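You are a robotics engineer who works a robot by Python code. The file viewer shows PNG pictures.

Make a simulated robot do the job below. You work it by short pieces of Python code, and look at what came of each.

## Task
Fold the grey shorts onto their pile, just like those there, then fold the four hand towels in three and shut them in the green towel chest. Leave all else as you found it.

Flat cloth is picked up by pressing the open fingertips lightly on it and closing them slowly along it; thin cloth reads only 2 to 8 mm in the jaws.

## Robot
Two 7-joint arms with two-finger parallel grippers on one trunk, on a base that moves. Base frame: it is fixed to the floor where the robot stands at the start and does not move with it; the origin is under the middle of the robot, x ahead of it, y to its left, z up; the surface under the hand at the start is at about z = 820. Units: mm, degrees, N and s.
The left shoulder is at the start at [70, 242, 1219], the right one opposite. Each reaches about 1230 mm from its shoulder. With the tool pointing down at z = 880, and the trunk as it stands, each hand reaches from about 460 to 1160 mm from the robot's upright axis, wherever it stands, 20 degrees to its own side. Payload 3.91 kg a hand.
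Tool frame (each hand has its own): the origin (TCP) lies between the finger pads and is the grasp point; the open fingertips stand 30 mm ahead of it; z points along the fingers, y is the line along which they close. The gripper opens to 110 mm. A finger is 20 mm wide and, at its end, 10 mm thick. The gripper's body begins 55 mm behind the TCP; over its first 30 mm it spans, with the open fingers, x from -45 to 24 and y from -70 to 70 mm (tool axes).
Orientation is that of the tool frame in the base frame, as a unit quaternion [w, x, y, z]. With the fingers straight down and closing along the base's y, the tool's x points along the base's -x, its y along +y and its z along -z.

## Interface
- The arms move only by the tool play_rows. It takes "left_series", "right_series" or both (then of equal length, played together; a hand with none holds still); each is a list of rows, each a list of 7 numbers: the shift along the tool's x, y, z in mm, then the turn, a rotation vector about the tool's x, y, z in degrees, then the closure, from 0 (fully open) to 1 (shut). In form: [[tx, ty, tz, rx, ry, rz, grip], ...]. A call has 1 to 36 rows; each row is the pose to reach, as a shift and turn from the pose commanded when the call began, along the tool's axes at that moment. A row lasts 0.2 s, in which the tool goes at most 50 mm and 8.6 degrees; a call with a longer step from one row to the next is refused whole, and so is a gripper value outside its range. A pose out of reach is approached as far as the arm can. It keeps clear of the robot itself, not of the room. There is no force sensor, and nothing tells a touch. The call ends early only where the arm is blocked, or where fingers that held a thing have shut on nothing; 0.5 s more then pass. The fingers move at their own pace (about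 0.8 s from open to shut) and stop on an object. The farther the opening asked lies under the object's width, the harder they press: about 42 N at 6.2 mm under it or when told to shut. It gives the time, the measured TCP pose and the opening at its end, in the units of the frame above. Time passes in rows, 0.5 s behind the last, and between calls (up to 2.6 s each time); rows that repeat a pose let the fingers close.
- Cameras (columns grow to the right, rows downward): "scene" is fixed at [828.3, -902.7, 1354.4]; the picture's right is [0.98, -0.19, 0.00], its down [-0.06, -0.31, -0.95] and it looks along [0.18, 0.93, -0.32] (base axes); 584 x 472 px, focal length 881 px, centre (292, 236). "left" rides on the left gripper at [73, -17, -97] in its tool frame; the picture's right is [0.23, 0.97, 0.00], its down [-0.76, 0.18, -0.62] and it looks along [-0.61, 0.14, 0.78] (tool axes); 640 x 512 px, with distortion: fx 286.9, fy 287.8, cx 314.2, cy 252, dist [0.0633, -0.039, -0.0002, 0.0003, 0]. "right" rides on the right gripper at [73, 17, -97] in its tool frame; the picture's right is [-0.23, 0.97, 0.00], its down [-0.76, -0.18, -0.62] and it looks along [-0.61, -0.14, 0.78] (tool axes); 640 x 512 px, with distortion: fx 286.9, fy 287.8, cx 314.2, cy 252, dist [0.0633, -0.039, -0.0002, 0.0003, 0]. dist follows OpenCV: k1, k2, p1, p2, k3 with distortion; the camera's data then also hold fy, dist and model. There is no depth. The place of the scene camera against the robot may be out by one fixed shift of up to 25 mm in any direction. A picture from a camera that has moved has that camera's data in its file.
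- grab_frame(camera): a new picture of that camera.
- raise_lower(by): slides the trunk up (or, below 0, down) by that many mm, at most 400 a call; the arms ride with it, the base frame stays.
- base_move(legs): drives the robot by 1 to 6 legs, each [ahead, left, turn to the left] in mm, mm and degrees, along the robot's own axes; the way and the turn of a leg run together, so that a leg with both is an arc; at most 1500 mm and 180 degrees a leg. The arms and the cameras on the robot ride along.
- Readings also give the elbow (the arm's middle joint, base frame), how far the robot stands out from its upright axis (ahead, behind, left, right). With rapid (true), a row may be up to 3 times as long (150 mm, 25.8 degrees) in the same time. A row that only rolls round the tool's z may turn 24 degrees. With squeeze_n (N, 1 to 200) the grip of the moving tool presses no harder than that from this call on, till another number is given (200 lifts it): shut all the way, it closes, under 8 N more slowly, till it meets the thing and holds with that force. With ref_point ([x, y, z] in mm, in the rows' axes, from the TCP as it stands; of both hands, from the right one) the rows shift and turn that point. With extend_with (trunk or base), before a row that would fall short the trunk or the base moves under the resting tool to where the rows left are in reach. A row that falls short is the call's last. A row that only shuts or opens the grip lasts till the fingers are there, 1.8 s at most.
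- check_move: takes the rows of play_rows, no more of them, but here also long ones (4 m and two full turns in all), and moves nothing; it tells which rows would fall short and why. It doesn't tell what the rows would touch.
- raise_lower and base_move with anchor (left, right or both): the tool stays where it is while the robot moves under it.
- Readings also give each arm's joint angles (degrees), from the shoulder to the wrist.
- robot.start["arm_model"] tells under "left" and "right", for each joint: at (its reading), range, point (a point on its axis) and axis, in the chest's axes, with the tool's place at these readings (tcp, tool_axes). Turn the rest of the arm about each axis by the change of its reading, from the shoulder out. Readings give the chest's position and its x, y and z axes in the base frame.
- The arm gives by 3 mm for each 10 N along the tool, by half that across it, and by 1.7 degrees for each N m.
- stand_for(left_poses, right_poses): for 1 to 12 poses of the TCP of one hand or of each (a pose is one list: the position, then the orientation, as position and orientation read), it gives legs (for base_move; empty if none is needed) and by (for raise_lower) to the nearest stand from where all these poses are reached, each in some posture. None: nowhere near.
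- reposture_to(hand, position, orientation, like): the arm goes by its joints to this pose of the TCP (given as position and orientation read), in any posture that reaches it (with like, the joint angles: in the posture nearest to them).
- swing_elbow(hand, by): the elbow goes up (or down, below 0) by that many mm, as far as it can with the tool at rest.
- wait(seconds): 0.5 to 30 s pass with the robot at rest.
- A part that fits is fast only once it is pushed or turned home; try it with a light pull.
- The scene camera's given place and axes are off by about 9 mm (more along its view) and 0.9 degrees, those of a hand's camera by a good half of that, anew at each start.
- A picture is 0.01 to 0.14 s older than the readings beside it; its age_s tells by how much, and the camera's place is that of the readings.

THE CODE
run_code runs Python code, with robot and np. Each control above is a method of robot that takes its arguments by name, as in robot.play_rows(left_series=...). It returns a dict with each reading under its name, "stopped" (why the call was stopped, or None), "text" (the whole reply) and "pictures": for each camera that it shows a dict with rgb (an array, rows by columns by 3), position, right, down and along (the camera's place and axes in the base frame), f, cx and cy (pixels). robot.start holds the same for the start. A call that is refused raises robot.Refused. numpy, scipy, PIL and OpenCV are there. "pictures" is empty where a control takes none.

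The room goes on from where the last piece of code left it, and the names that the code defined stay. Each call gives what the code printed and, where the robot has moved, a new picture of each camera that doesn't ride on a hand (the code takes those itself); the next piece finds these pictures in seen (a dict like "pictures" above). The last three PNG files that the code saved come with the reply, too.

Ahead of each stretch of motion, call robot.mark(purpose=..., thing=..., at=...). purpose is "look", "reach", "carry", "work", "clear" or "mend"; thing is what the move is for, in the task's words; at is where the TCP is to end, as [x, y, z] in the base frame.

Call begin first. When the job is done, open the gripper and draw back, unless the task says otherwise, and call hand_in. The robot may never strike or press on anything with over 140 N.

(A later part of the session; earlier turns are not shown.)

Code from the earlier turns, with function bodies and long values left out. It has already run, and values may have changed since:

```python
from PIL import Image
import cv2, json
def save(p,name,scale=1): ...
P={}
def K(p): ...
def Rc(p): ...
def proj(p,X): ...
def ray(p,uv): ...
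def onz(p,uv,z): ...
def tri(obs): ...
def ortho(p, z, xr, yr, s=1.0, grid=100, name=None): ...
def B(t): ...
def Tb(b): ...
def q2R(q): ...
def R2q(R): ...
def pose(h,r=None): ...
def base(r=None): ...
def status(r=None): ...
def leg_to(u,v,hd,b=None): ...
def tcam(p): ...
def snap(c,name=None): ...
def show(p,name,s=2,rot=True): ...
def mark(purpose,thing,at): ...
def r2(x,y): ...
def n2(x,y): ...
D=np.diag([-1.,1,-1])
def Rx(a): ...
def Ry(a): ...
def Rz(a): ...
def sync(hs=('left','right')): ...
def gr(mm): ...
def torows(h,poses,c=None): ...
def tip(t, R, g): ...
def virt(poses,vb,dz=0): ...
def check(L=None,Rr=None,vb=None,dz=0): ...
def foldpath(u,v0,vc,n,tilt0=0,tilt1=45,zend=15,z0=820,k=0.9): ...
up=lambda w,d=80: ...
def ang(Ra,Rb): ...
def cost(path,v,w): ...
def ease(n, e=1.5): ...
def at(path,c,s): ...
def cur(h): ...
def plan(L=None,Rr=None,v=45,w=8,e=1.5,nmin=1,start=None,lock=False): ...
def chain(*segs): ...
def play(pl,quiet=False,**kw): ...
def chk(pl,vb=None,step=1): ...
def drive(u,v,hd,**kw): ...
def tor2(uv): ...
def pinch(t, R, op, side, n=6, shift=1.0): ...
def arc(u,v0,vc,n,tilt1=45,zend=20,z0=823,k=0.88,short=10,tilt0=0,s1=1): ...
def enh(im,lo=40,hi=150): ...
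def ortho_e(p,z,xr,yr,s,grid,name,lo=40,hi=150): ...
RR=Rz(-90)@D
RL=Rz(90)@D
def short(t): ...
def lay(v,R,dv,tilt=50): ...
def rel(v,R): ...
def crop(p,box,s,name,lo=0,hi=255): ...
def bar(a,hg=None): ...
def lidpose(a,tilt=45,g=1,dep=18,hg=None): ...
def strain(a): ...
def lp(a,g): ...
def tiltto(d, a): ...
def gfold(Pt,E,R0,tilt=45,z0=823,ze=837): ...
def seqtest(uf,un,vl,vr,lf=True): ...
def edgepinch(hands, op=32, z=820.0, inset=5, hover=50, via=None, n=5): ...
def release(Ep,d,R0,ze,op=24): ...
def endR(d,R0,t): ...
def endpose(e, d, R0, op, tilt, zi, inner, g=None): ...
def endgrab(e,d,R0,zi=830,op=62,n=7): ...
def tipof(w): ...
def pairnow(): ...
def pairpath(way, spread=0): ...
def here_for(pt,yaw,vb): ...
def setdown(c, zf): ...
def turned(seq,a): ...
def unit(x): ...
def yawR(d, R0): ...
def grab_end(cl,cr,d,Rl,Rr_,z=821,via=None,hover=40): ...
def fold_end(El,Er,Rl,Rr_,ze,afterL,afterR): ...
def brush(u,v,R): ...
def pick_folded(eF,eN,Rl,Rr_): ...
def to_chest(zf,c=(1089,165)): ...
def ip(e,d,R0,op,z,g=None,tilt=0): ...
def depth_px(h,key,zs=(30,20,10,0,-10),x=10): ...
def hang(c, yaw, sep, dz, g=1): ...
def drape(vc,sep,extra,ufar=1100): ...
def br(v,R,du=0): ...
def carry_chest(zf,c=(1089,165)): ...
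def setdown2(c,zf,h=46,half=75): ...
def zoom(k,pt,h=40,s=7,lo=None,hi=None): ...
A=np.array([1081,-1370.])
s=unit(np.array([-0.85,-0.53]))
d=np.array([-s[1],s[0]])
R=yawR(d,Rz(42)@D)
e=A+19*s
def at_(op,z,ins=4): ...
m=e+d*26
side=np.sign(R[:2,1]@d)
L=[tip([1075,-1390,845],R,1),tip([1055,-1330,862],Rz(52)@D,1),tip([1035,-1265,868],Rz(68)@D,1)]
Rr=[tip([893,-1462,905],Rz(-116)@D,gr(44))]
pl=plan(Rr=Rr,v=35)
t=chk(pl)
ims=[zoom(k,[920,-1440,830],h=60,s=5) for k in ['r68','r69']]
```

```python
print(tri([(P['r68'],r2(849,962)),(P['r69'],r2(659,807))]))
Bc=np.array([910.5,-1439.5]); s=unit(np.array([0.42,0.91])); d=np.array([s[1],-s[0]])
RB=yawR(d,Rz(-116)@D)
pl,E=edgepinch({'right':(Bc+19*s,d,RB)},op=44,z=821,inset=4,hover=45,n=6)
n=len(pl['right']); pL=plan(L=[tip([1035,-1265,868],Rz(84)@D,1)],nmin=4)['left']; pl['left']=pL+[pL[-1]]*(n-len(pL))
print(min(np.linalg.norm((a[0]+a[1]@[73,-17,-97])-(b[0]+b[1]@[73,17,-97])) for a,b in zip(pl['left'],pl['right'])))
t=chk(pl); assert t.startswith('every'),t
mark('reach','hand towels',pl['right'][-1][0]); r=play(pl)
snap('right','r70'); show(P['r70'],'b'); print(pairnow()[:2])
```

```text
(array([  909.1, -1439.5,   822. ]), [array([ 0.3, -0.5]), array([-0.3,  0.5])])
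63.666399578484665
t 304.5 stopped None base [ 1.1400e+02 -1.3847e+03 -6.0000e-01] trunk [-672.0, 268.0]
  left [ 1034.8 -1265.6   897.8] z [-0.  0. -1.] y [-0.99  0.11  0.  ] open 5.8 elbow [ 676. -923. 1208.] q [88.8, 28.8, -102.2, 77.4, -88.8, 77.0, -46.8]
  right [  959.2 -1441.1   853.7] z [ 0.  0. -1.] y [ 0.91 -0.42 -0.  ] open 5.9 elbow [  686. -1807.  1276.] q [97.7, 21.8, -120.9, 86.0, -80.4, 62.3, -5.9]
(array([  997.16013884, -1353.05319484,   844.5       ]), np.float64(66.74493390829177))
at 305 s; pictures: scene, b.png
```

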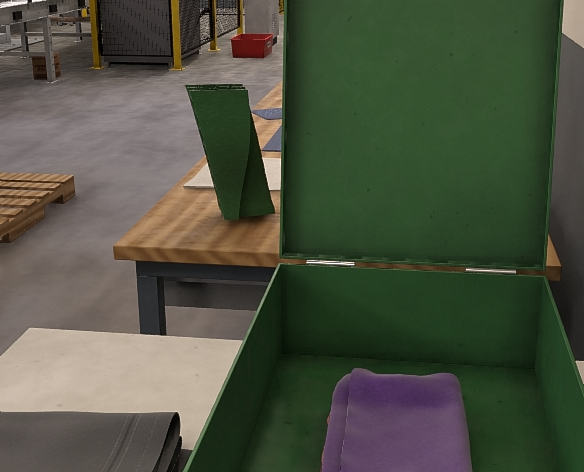

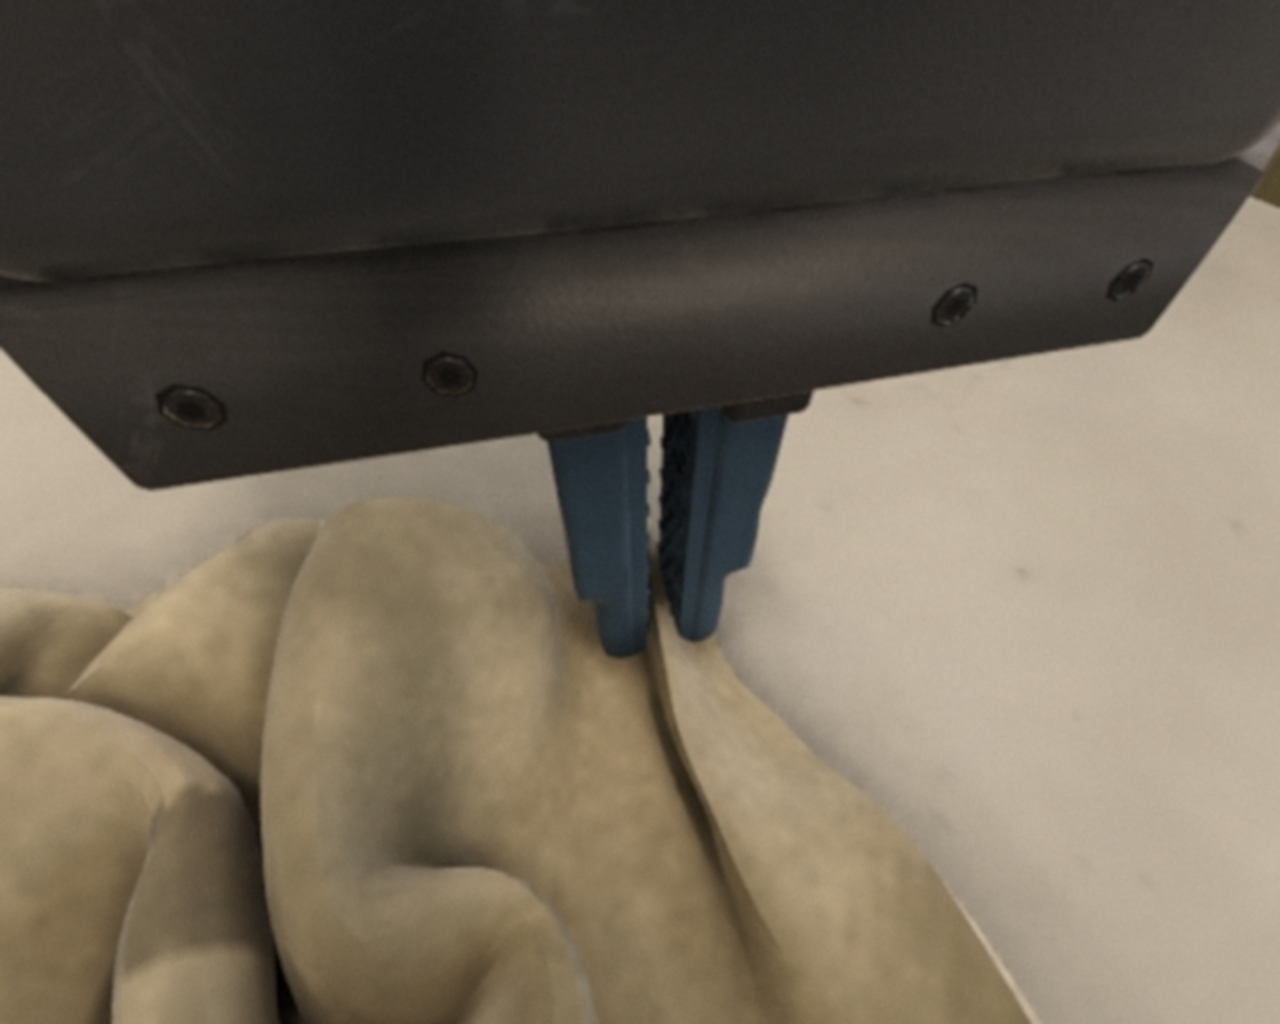

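```python
VC=-1385
W=[hang([992,-1355,895],72,220,-40),hang([1000,-1372,1080],85,226,0),hang([1020,VC,1270],90,228,0)]
pl=plan(L=[w[0] for w in W],Rr=[w[1] for w in W],v=30,lock=True)
print(np.round([np.linalg.norm((a[0]+a[1]@[73,-17,-97])-(b[0]+b[1]@[73,17,-97])) for a,b in zip(pl['left'],pl['right'])]))
t=chk(pl); assert t.startswith('every'),t
mark('work','hand towels',W[-1][0][0]); r=play(pl)
snap('left','l71'); snap('right','r71'); show(P['l71'],'a'); show(P['r71'],'b')
```

```text
[75. 79. 83. 81. 79. 78. 78. 78. 79. 80. 80. 80. 81. 81. 81. 82. 82.]
t 308.4 stopped None base [ 1.1400e+02 -1.3847e+03 -6.0000e-01] trunk [-672.0, 268.0]
  left [ 1018.9 -1273.9  1300.5] z [-0. -0. -1.] y [-1.  0.  0.] open 5.7 elbow [ 650. -932. 1399.] q [110.5, 27.7, -93.5, 74.5, -74.5, 100.2, -41.8]
  right [ 1018.7 -1499.7  1300.4] z [-0.    0.01 -1.  ] y [ 1. -0. -0.] open 5.6 elbow [  624. -1827.  1461.] q [118.7, 24.5, -107.8, 73.4, -64.0, 92.2, -45.3]
at 310 s; pictures: scene, a.png, b.png
```

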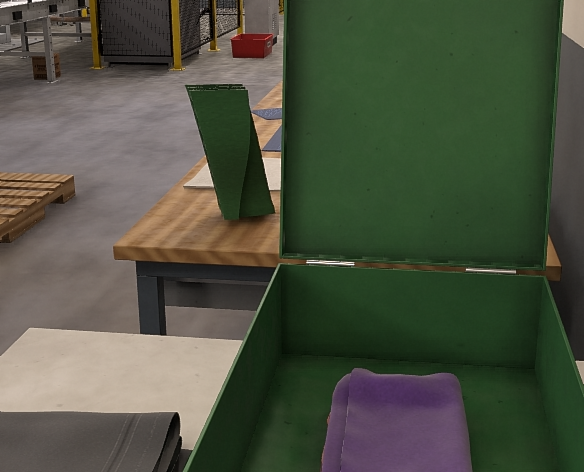

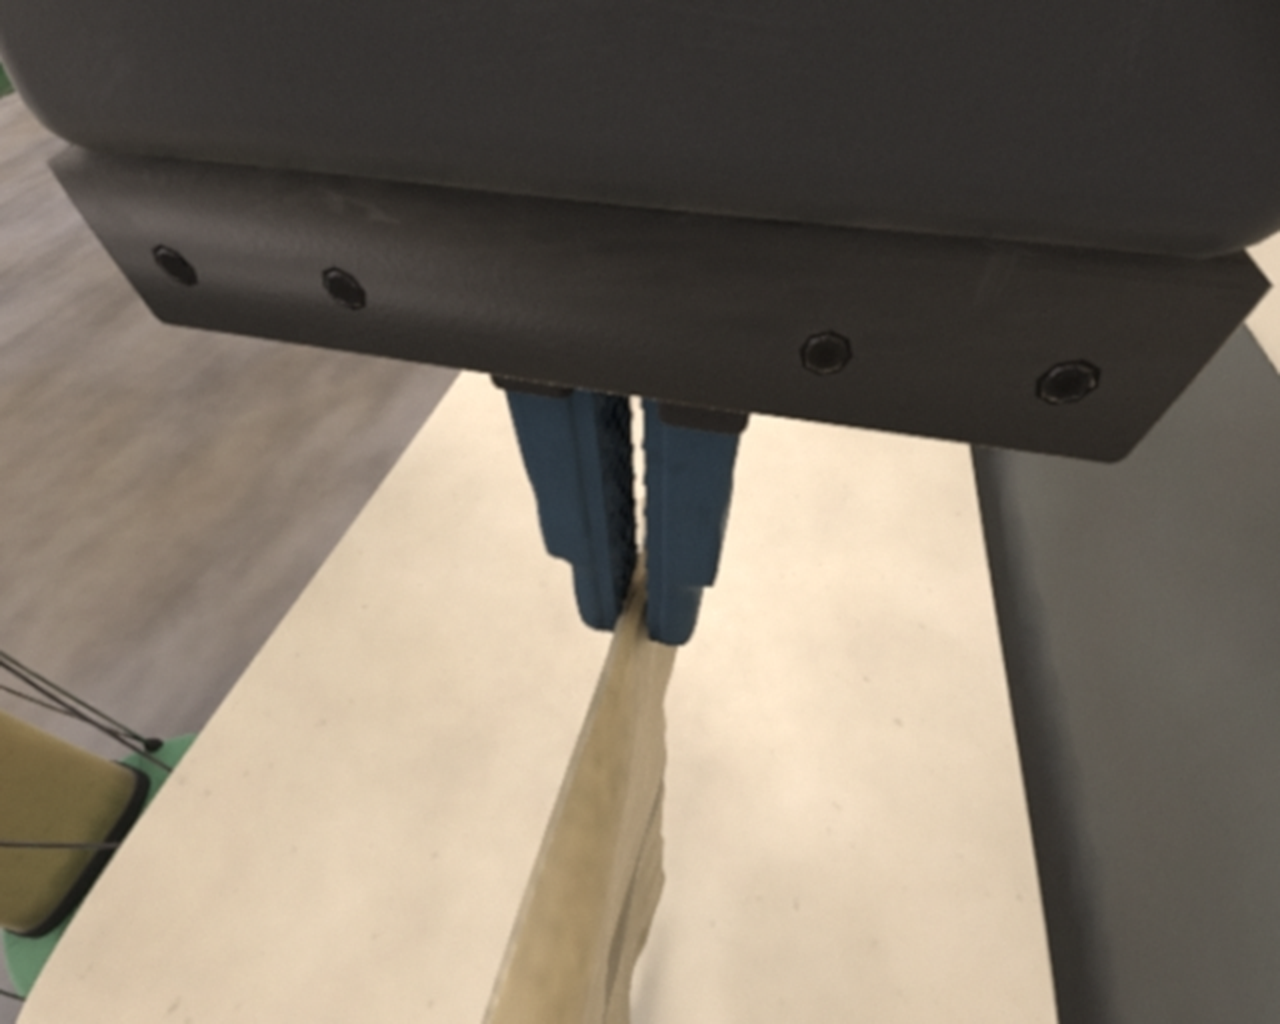

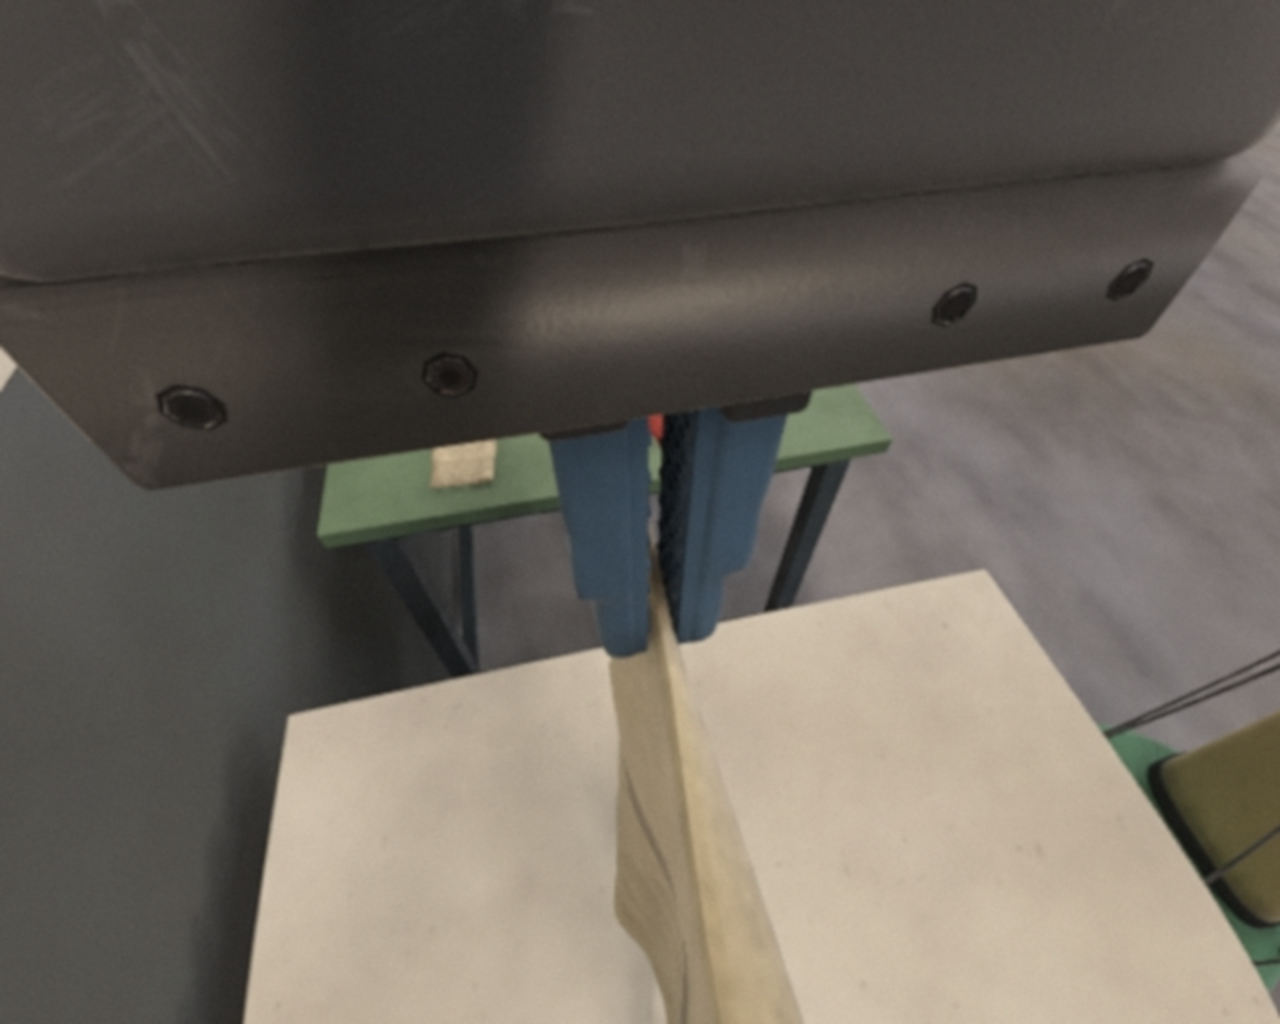

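```python
pl=drape(VC,228,0,ufar=1100); t=chk(pl); assert t.startswith('every'),t
mark('work','hand towels',pl['left'][-1][0]); r=play(pl)
snap('left','l72'); snap('right','r72'); show(P['l72'],'a'); show(P['r72'],'b')
ims=[ortho(P[k],824,(680,1180),(-1580,-1190),s=1.8,grid=50) for k in ('l72','r72')]
Image.fromarray(np.hstack(ims)).save('c.png')
```

```text
t 319.1 stopped None base [ 1.1400e+02 -1.3847e+03 -6.0000e-01] trunk [-672.0, 268.0]
  left [  730.9 -1273.2   920.4] z [ 0. -0. -1.] y [-1.  0. -0.] open 5.7 elbow [ 601. -801. 1234.] q [92.4, 43.8, -106.2, 122.9, -97.1, 76.7, -9.6]
  right [  730.5 -1499.4   920.3] z [ 0.01  0.01 -1.  ] y [ 1.   -0.    0.01] open 5.6 elbow [  609. -1939.  1332.] q [106.0, 37.6, -122.2, 122.3, -91.6, 64.0, -9.0]
at 319 s; pictures: scene, a.png, b.png, c.png
```

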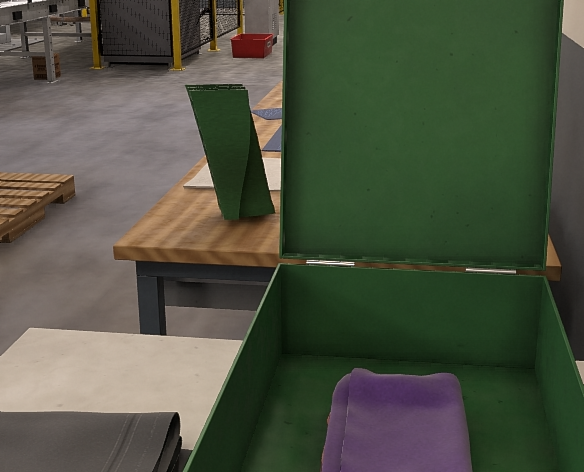

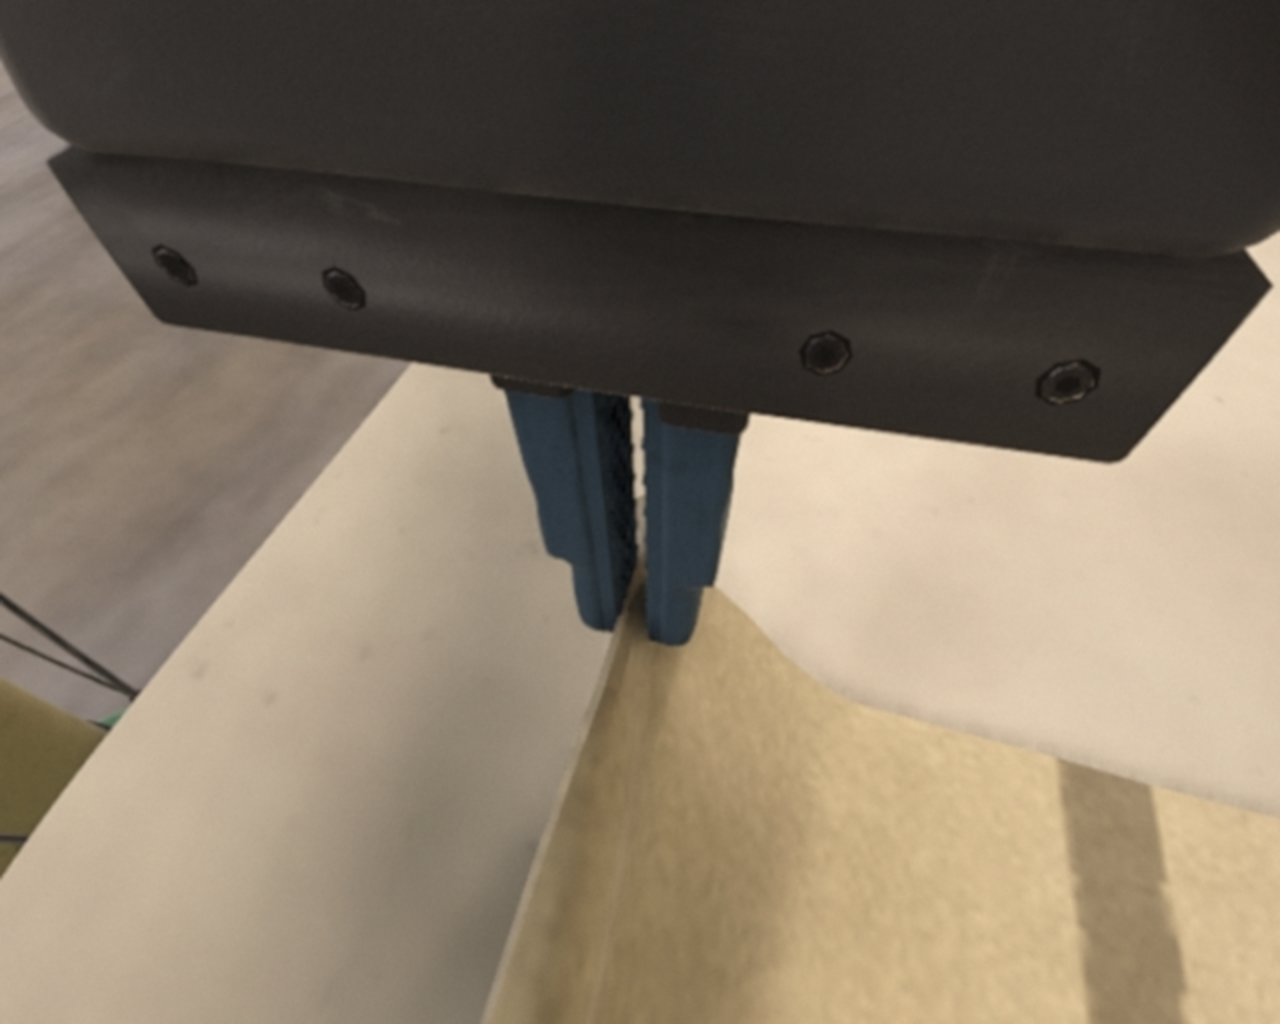

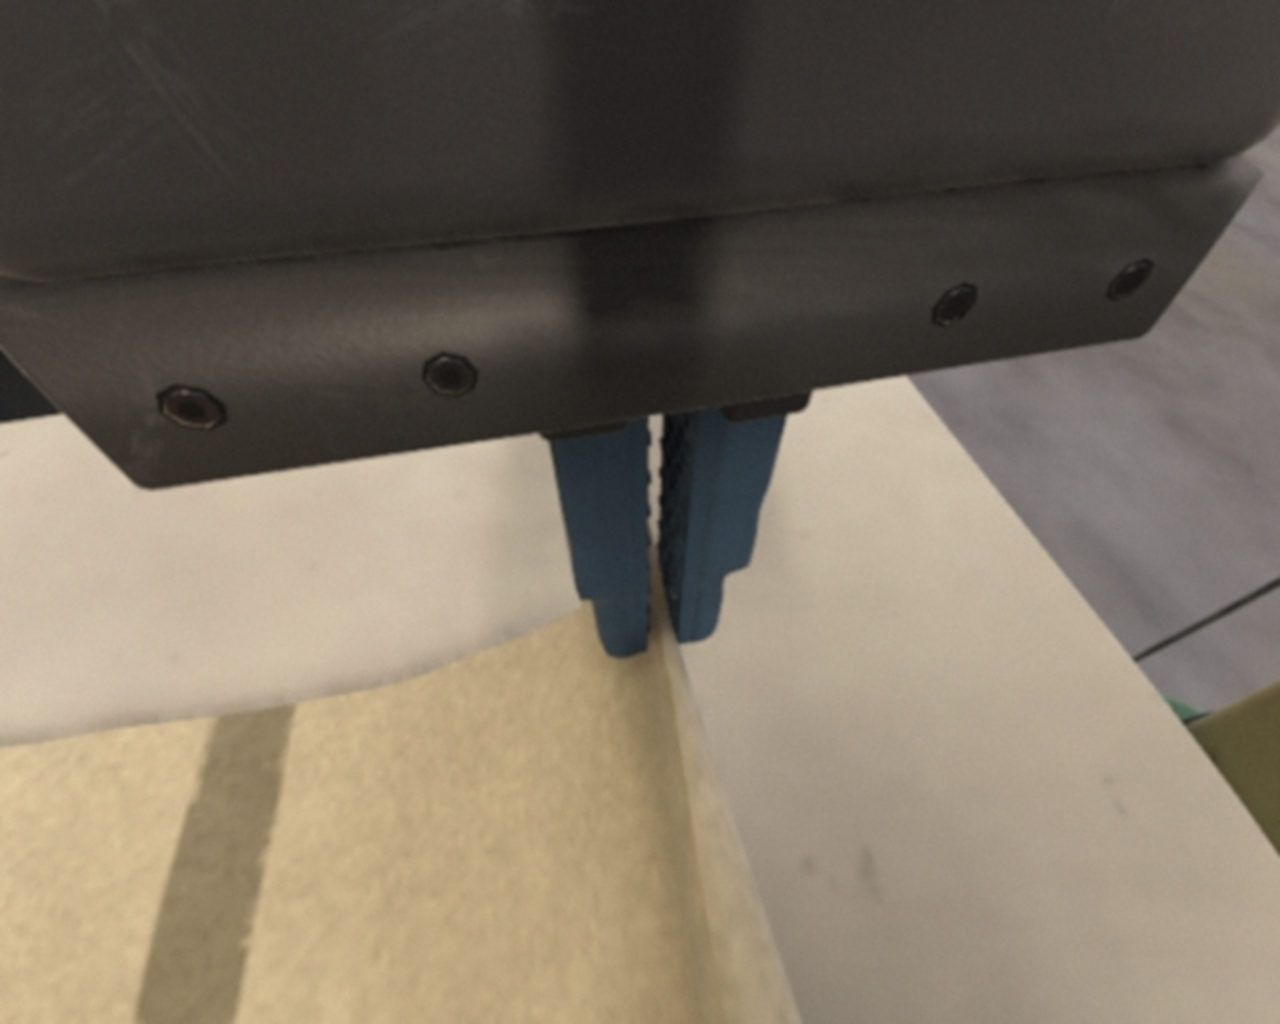

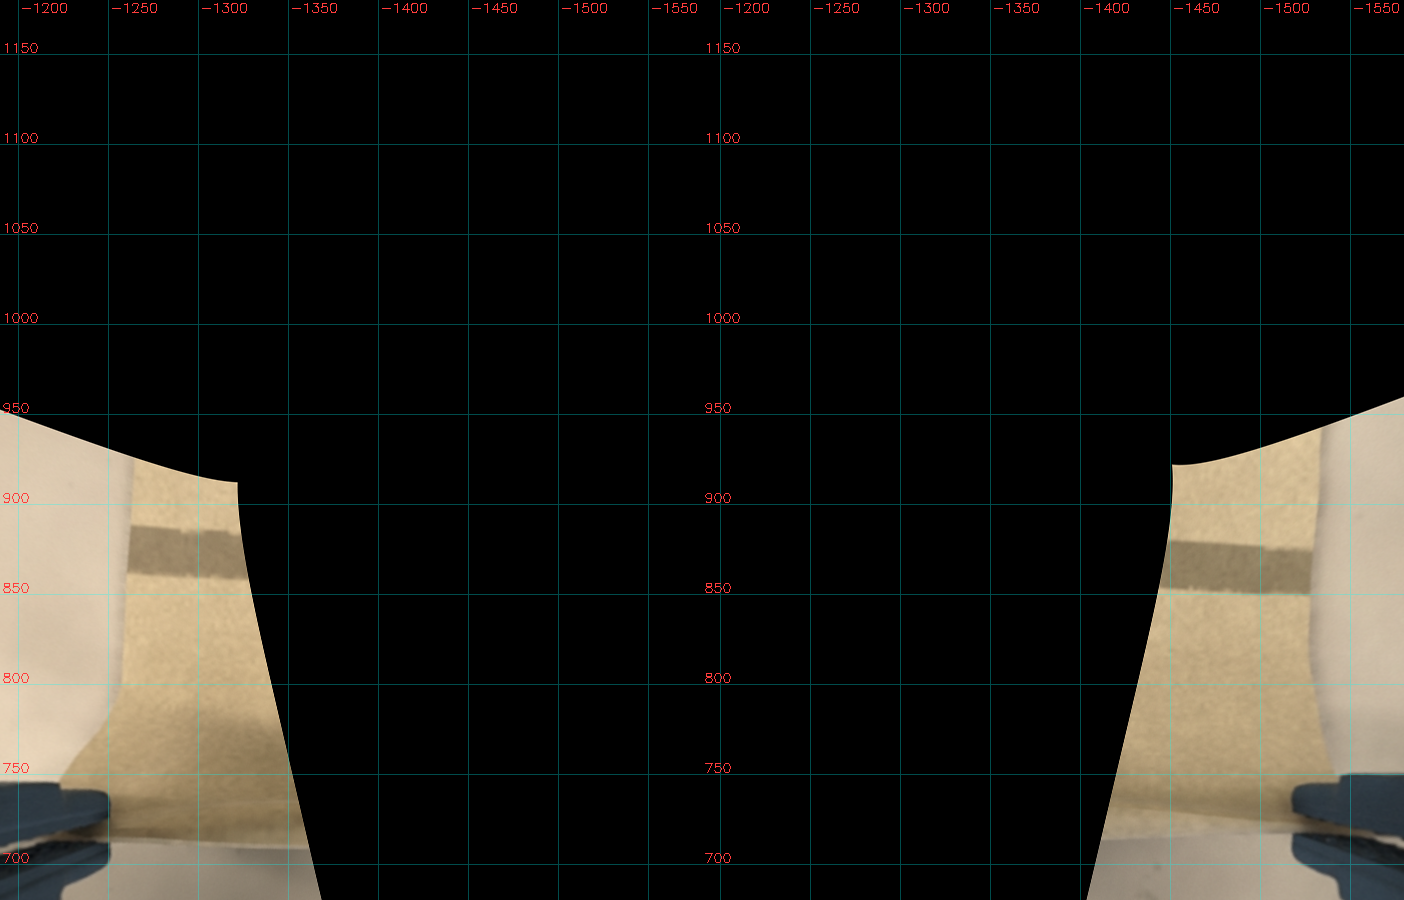

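```python
ims=[]
for k in ('l51','r51','l52','r52','l53','r53'):
    im=ortho(P[k],826,(620,1120),(-1390,-1000),s=1.3,grid=50); cv2.putText(im,k,(400,620),0,1,(255,0,0),2); ims.append(im); print(k,np.round(P[k]['position']))
Image.fromarray(np.vstack([np.hstack(ims[0::2]),np.hstack(ims[1::2])])).save('a.png')
print(onz(P['l72'],[r2(1057,757),r2(1150,784),r2(1275,815),r2(870,708)],824))
print(onz(P['r72'],[r2(295,703),r2(220,715),r2(5,746),r2(400,682)],824))
```

```text
l51 [  688. -1155.  1017.]
r51 [  674. -1236.  1034.]
l52 [  994. -1170.  1097.]
r52 [  993. -1224.  1100.]
l53 [  865. -1119.  1127.]
r53 [  761. -1243.  1128.]
[[  862.  -1260.    824. ]
 [  888.5 -1262.1   824. ]
 [  924.8 -1263.8   824. ]
 [  804.5 -1257.7   824. ]]
[[  849.9 -1527.8   824. ]
 [  873.5 -1529.4   824. ]
 [  941.5 -1534.3   824. ]
 [  815.8 -1527.    824. ]]
at 319 s; pictures: a.png
```

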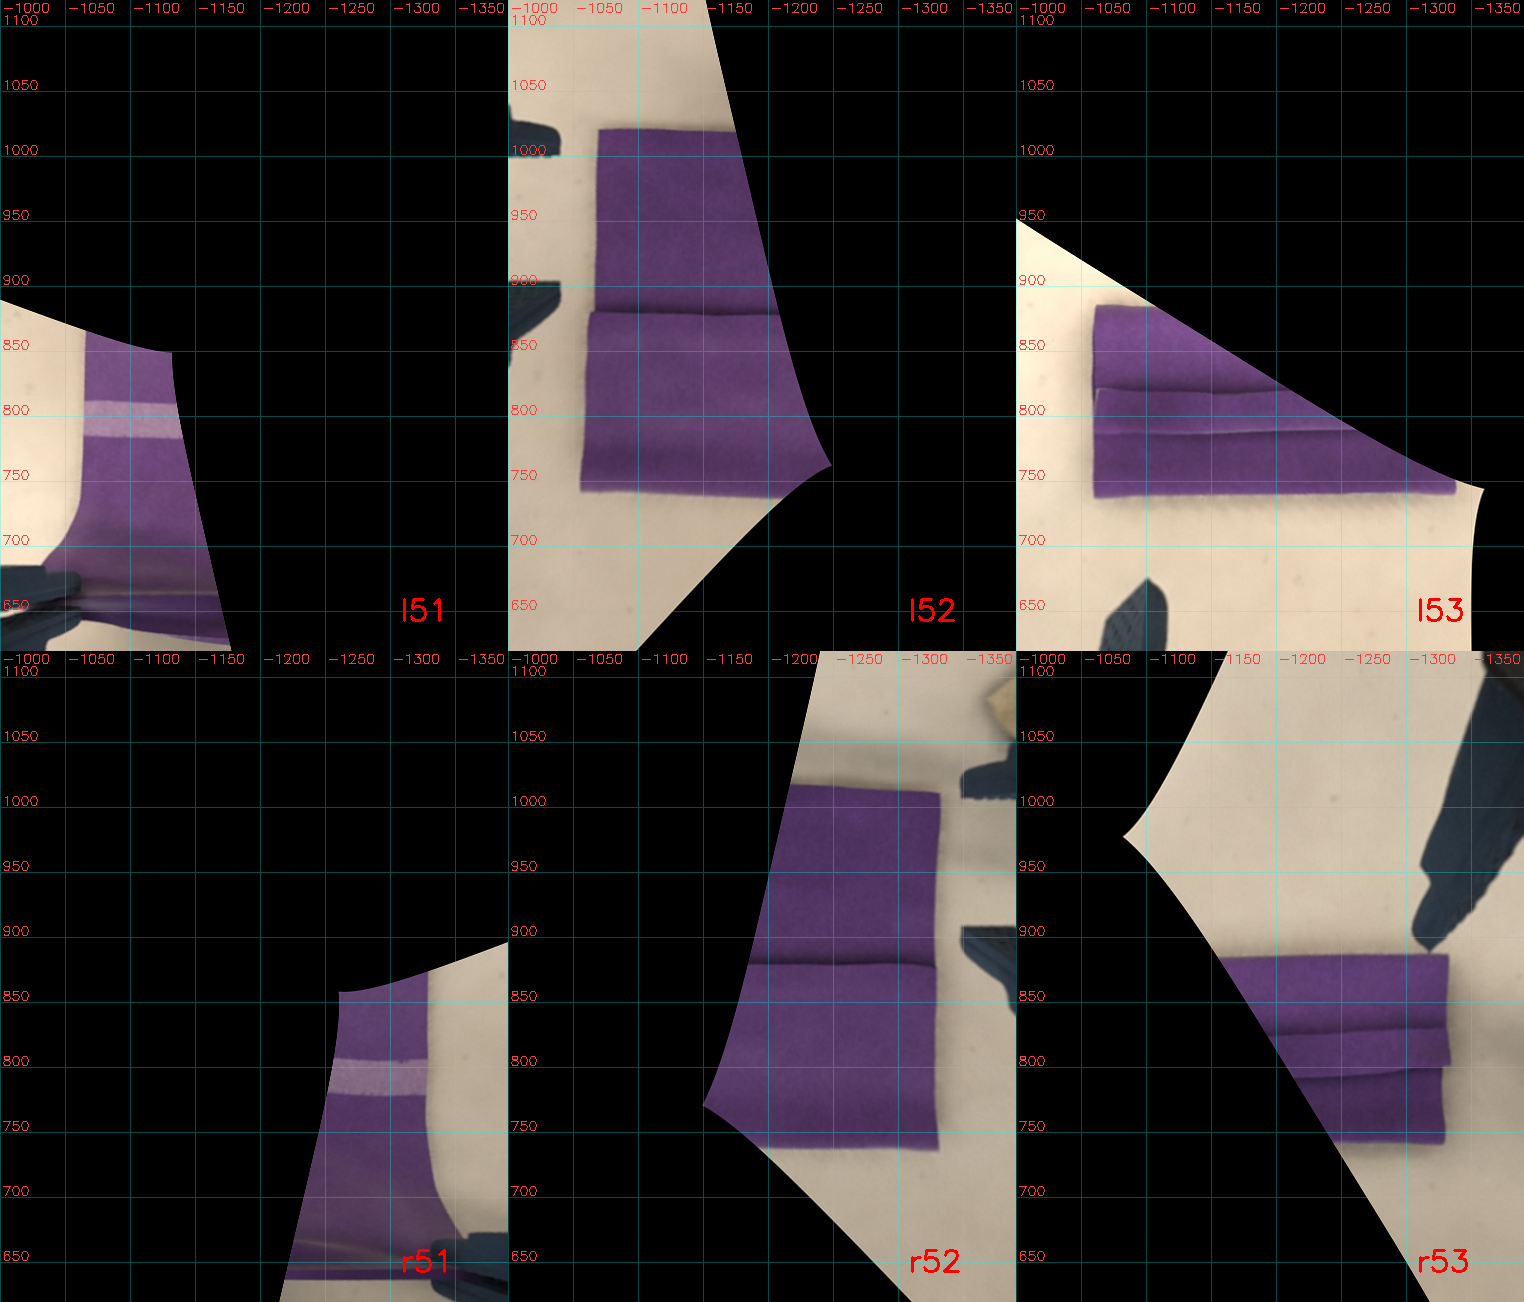

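```python
def onv(p,uv,vf):
    out=[]
    for q in uv:
        d=ray(p,[q])[0]; t=0
        for i in range(4):
            x=p['position']+d*t; t=(vf(x[0])-p['position'][1])/d[1]
        out.append(p['position']+d*t)
    return np.round(out,1)
ptsL=[r2(715,587),r2(750,620),r2(790,660),r2(830,690),r2(870,708),r2(960,735),r2(1057,757),r2(1104,770)]
X=onv(P['l72'],ptsL,lambda u:-1261-(u-875)*0.045); print(X, np.linalg.norm(np.diff(X,axis=0),axis=1).sum())
ptsR=[r2(590,602),r2(540,625),r2(480,652),r2(440,668),r2(400,682),r2(295,703),r2(257,709)]
X=onv(P['r72'],ptsR,lambda u:-1528.6-(u-862)*0.055); print(X, np.linalg.norm(np.diff(X,axis=0),axis=1).sum())
show(P['l51'],'a'); show(P['r51'],'b')
```

```text
[[  746.7 -1255.2   875.6]
 [  758.7 -1255.8   862. ]
 [  774.2 -1256.5   843.3]
 [  790.  -1257.2   829.6]
 [  804.5 -1257.8   824.2]
 [  833.7 -1259.1   822.1]
 [  861.4 -1260.4   825. ]
 [  875.2 -1261.    824.5]] 149.8626627234633
[[  746.4 -1522.2   859. ]
 [  763.6 -1523.2   849.5]
 [  785.4 -1524.4   837.9]
 [  800.3 -1525.2   831.2]
 [  815.1 -1526.    825.9]
 [  850.  -1527.9   823.8]
 [  861.8 -1528.6   824.2]] 123.33745437979292
at 319 s; pictures: a.png, b.png
```

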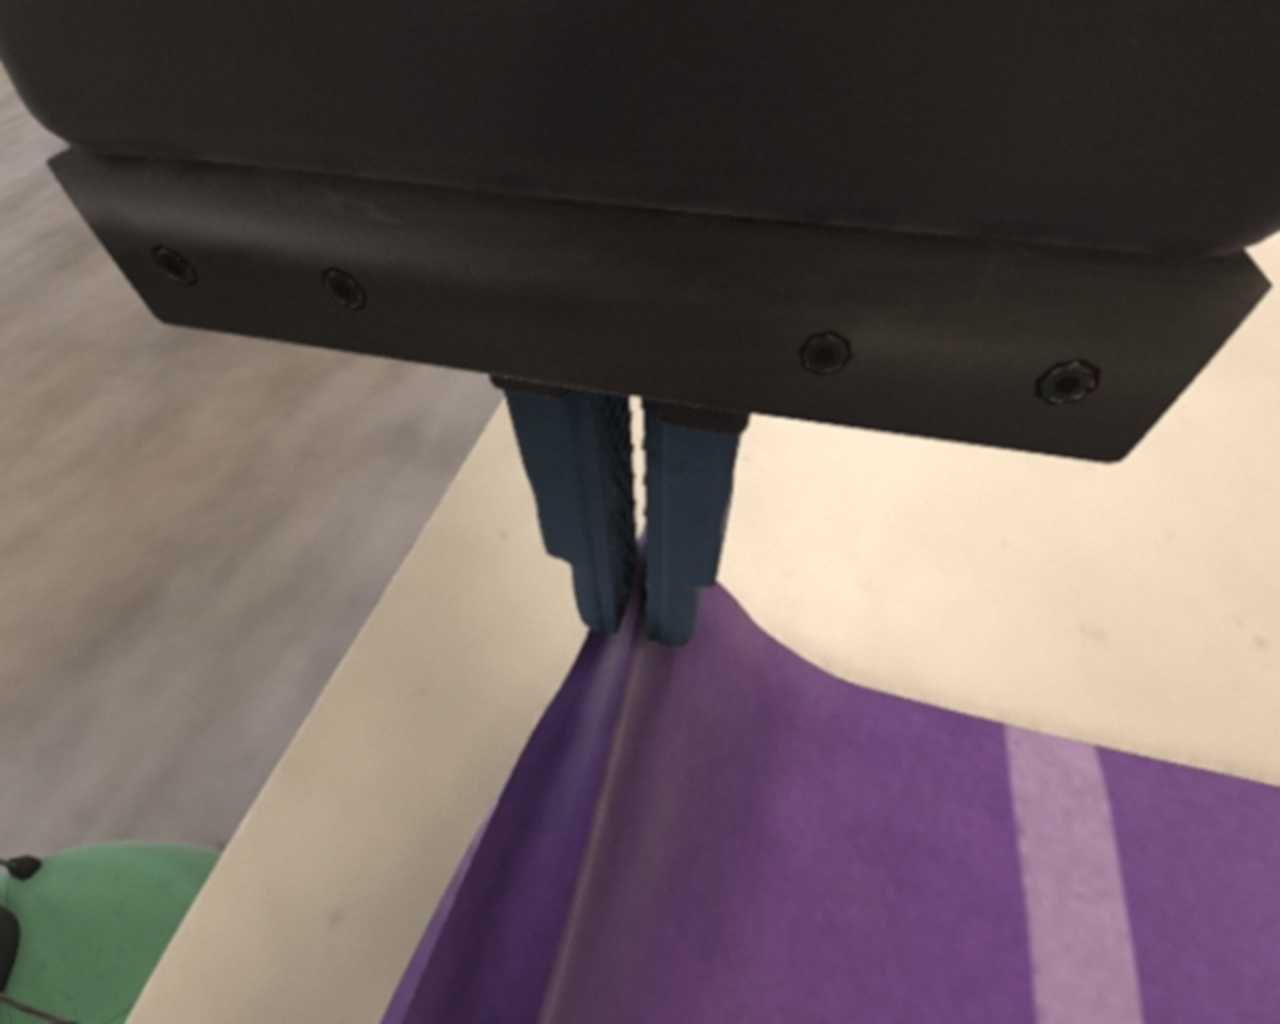

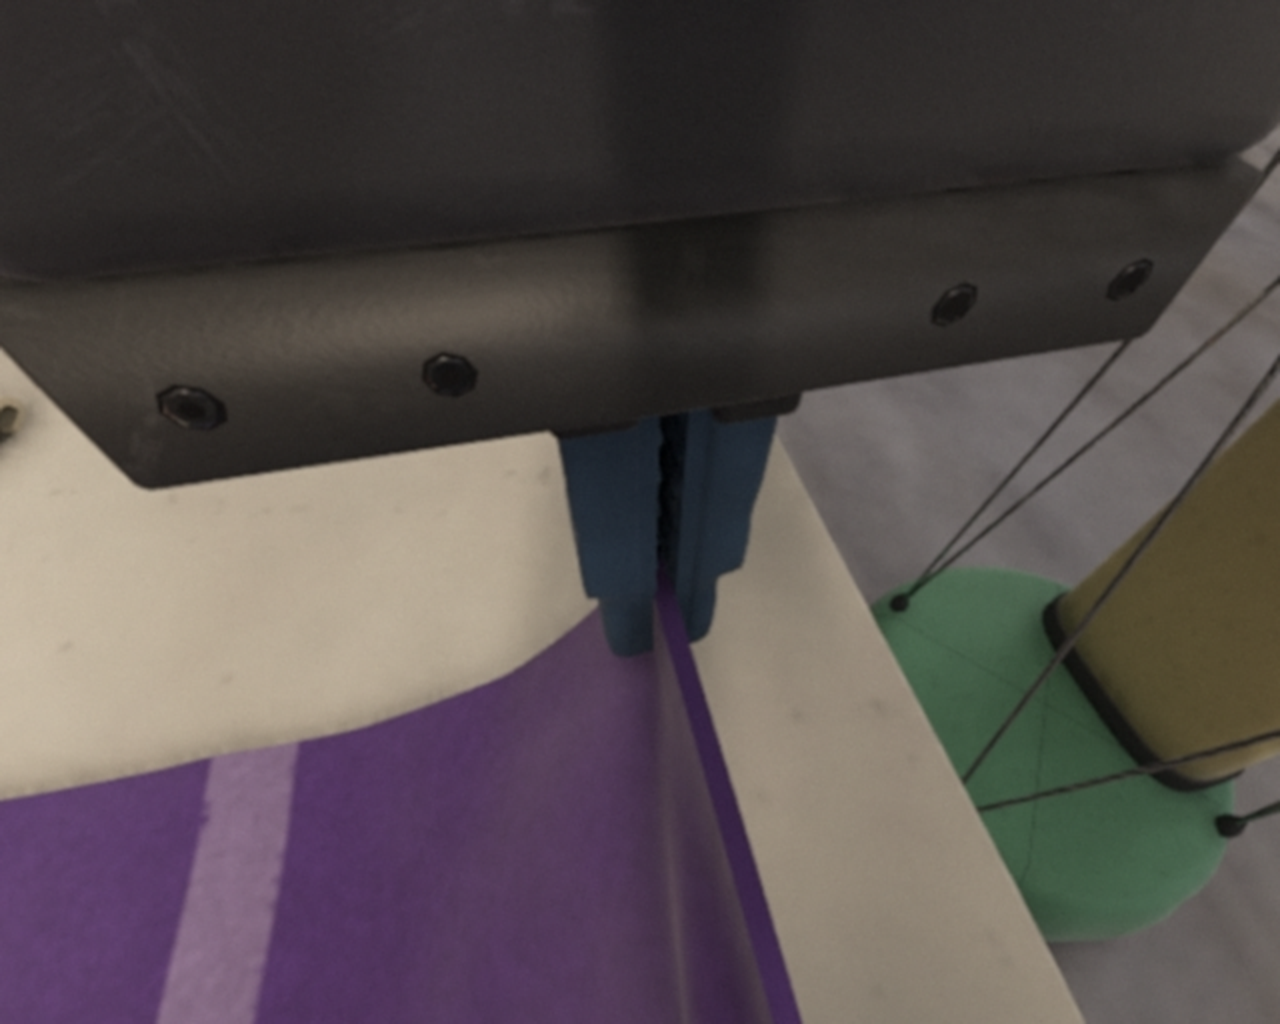

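```python
PL,PR=np.array([703,-1271.]),np.array([702,-1499.]); EL,ER=np.array([926,-1281.]),np.array([903,-1508.])
Rl,Rr_=Rz(-2.7)@RL,Rz(-2.7)@RR
FL=gfold(PL,EL,Rl,ze=839)[1:]; FR=gfold(PR,ER,Rr_,ze=839)[1:]
rl,rr=release(EL,unit(EL-PL),Rl,839),release(ER,unit(ER-PR),Rr_,839)
aL=[tip([1030,-1284,965],Rl,gr(44))]; aR=[tip([1017,-1522,965],Rr_,gr(44))]
p1=chain(dict(L=FL,Rr=FR,v=22,lock=True),dict(L=rl[0],Rr=rr[0],nmin=3,e=0),dict(L=rl[1]+aL,Rr=rr[1]+aR,v=35,lock=True))
t=chk(p1); assert t.startswith('every'),t
print([np.round(tipof(w)) for w in FL])
mark('work','hand towels',FL[-1][0]); play(p1)
snap('left','l73'); snap('right','r73')
ims=[ortho(P[k],826,(760,1160),(-1590,-1210),s=2,grid=50) for k in ('l73','r73')]
Image.fromarray(np.hstack(ims)).save('c.png'); show(P['l73'],'a'); show(P['r73'],'b')
```

```text
[array([  793., -1275.,   915.]), array([  818., -1276.,   925.]), array([  839., -1277.,   911.]), array([  898., -1280.,   851.]), array([  914., -1280.,   841.]), array([  926., -1281.,   839.])]
t 325.3 stopped None base [ 1.1400e+02 -1.3847e+03 -6.0000e-01] trunk [-672.0, 268.0]
  left [ 1029.4 -1284.8   995.2] z [ 0.  0. -1.] y [-1.    0.05 -0.  ] open 43.7 elbow [ 675. -924. 1270.] q [95.9, 28.5, -102.8, 80.0, -83.8, 80.7, -41.6]
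  right [ 1016.5 -1523.7   994.7] z [-0.  0. -1.] y [ 1.   -0.04 -0.  ] open 43.5 elbow [  656. -1858.  1338.] q [104.9, 27.7, -117.3, 82.3, -74.0, 71.7, -39.2]
at 325 s; pictures: scene, c.png, a.png, b.png
```

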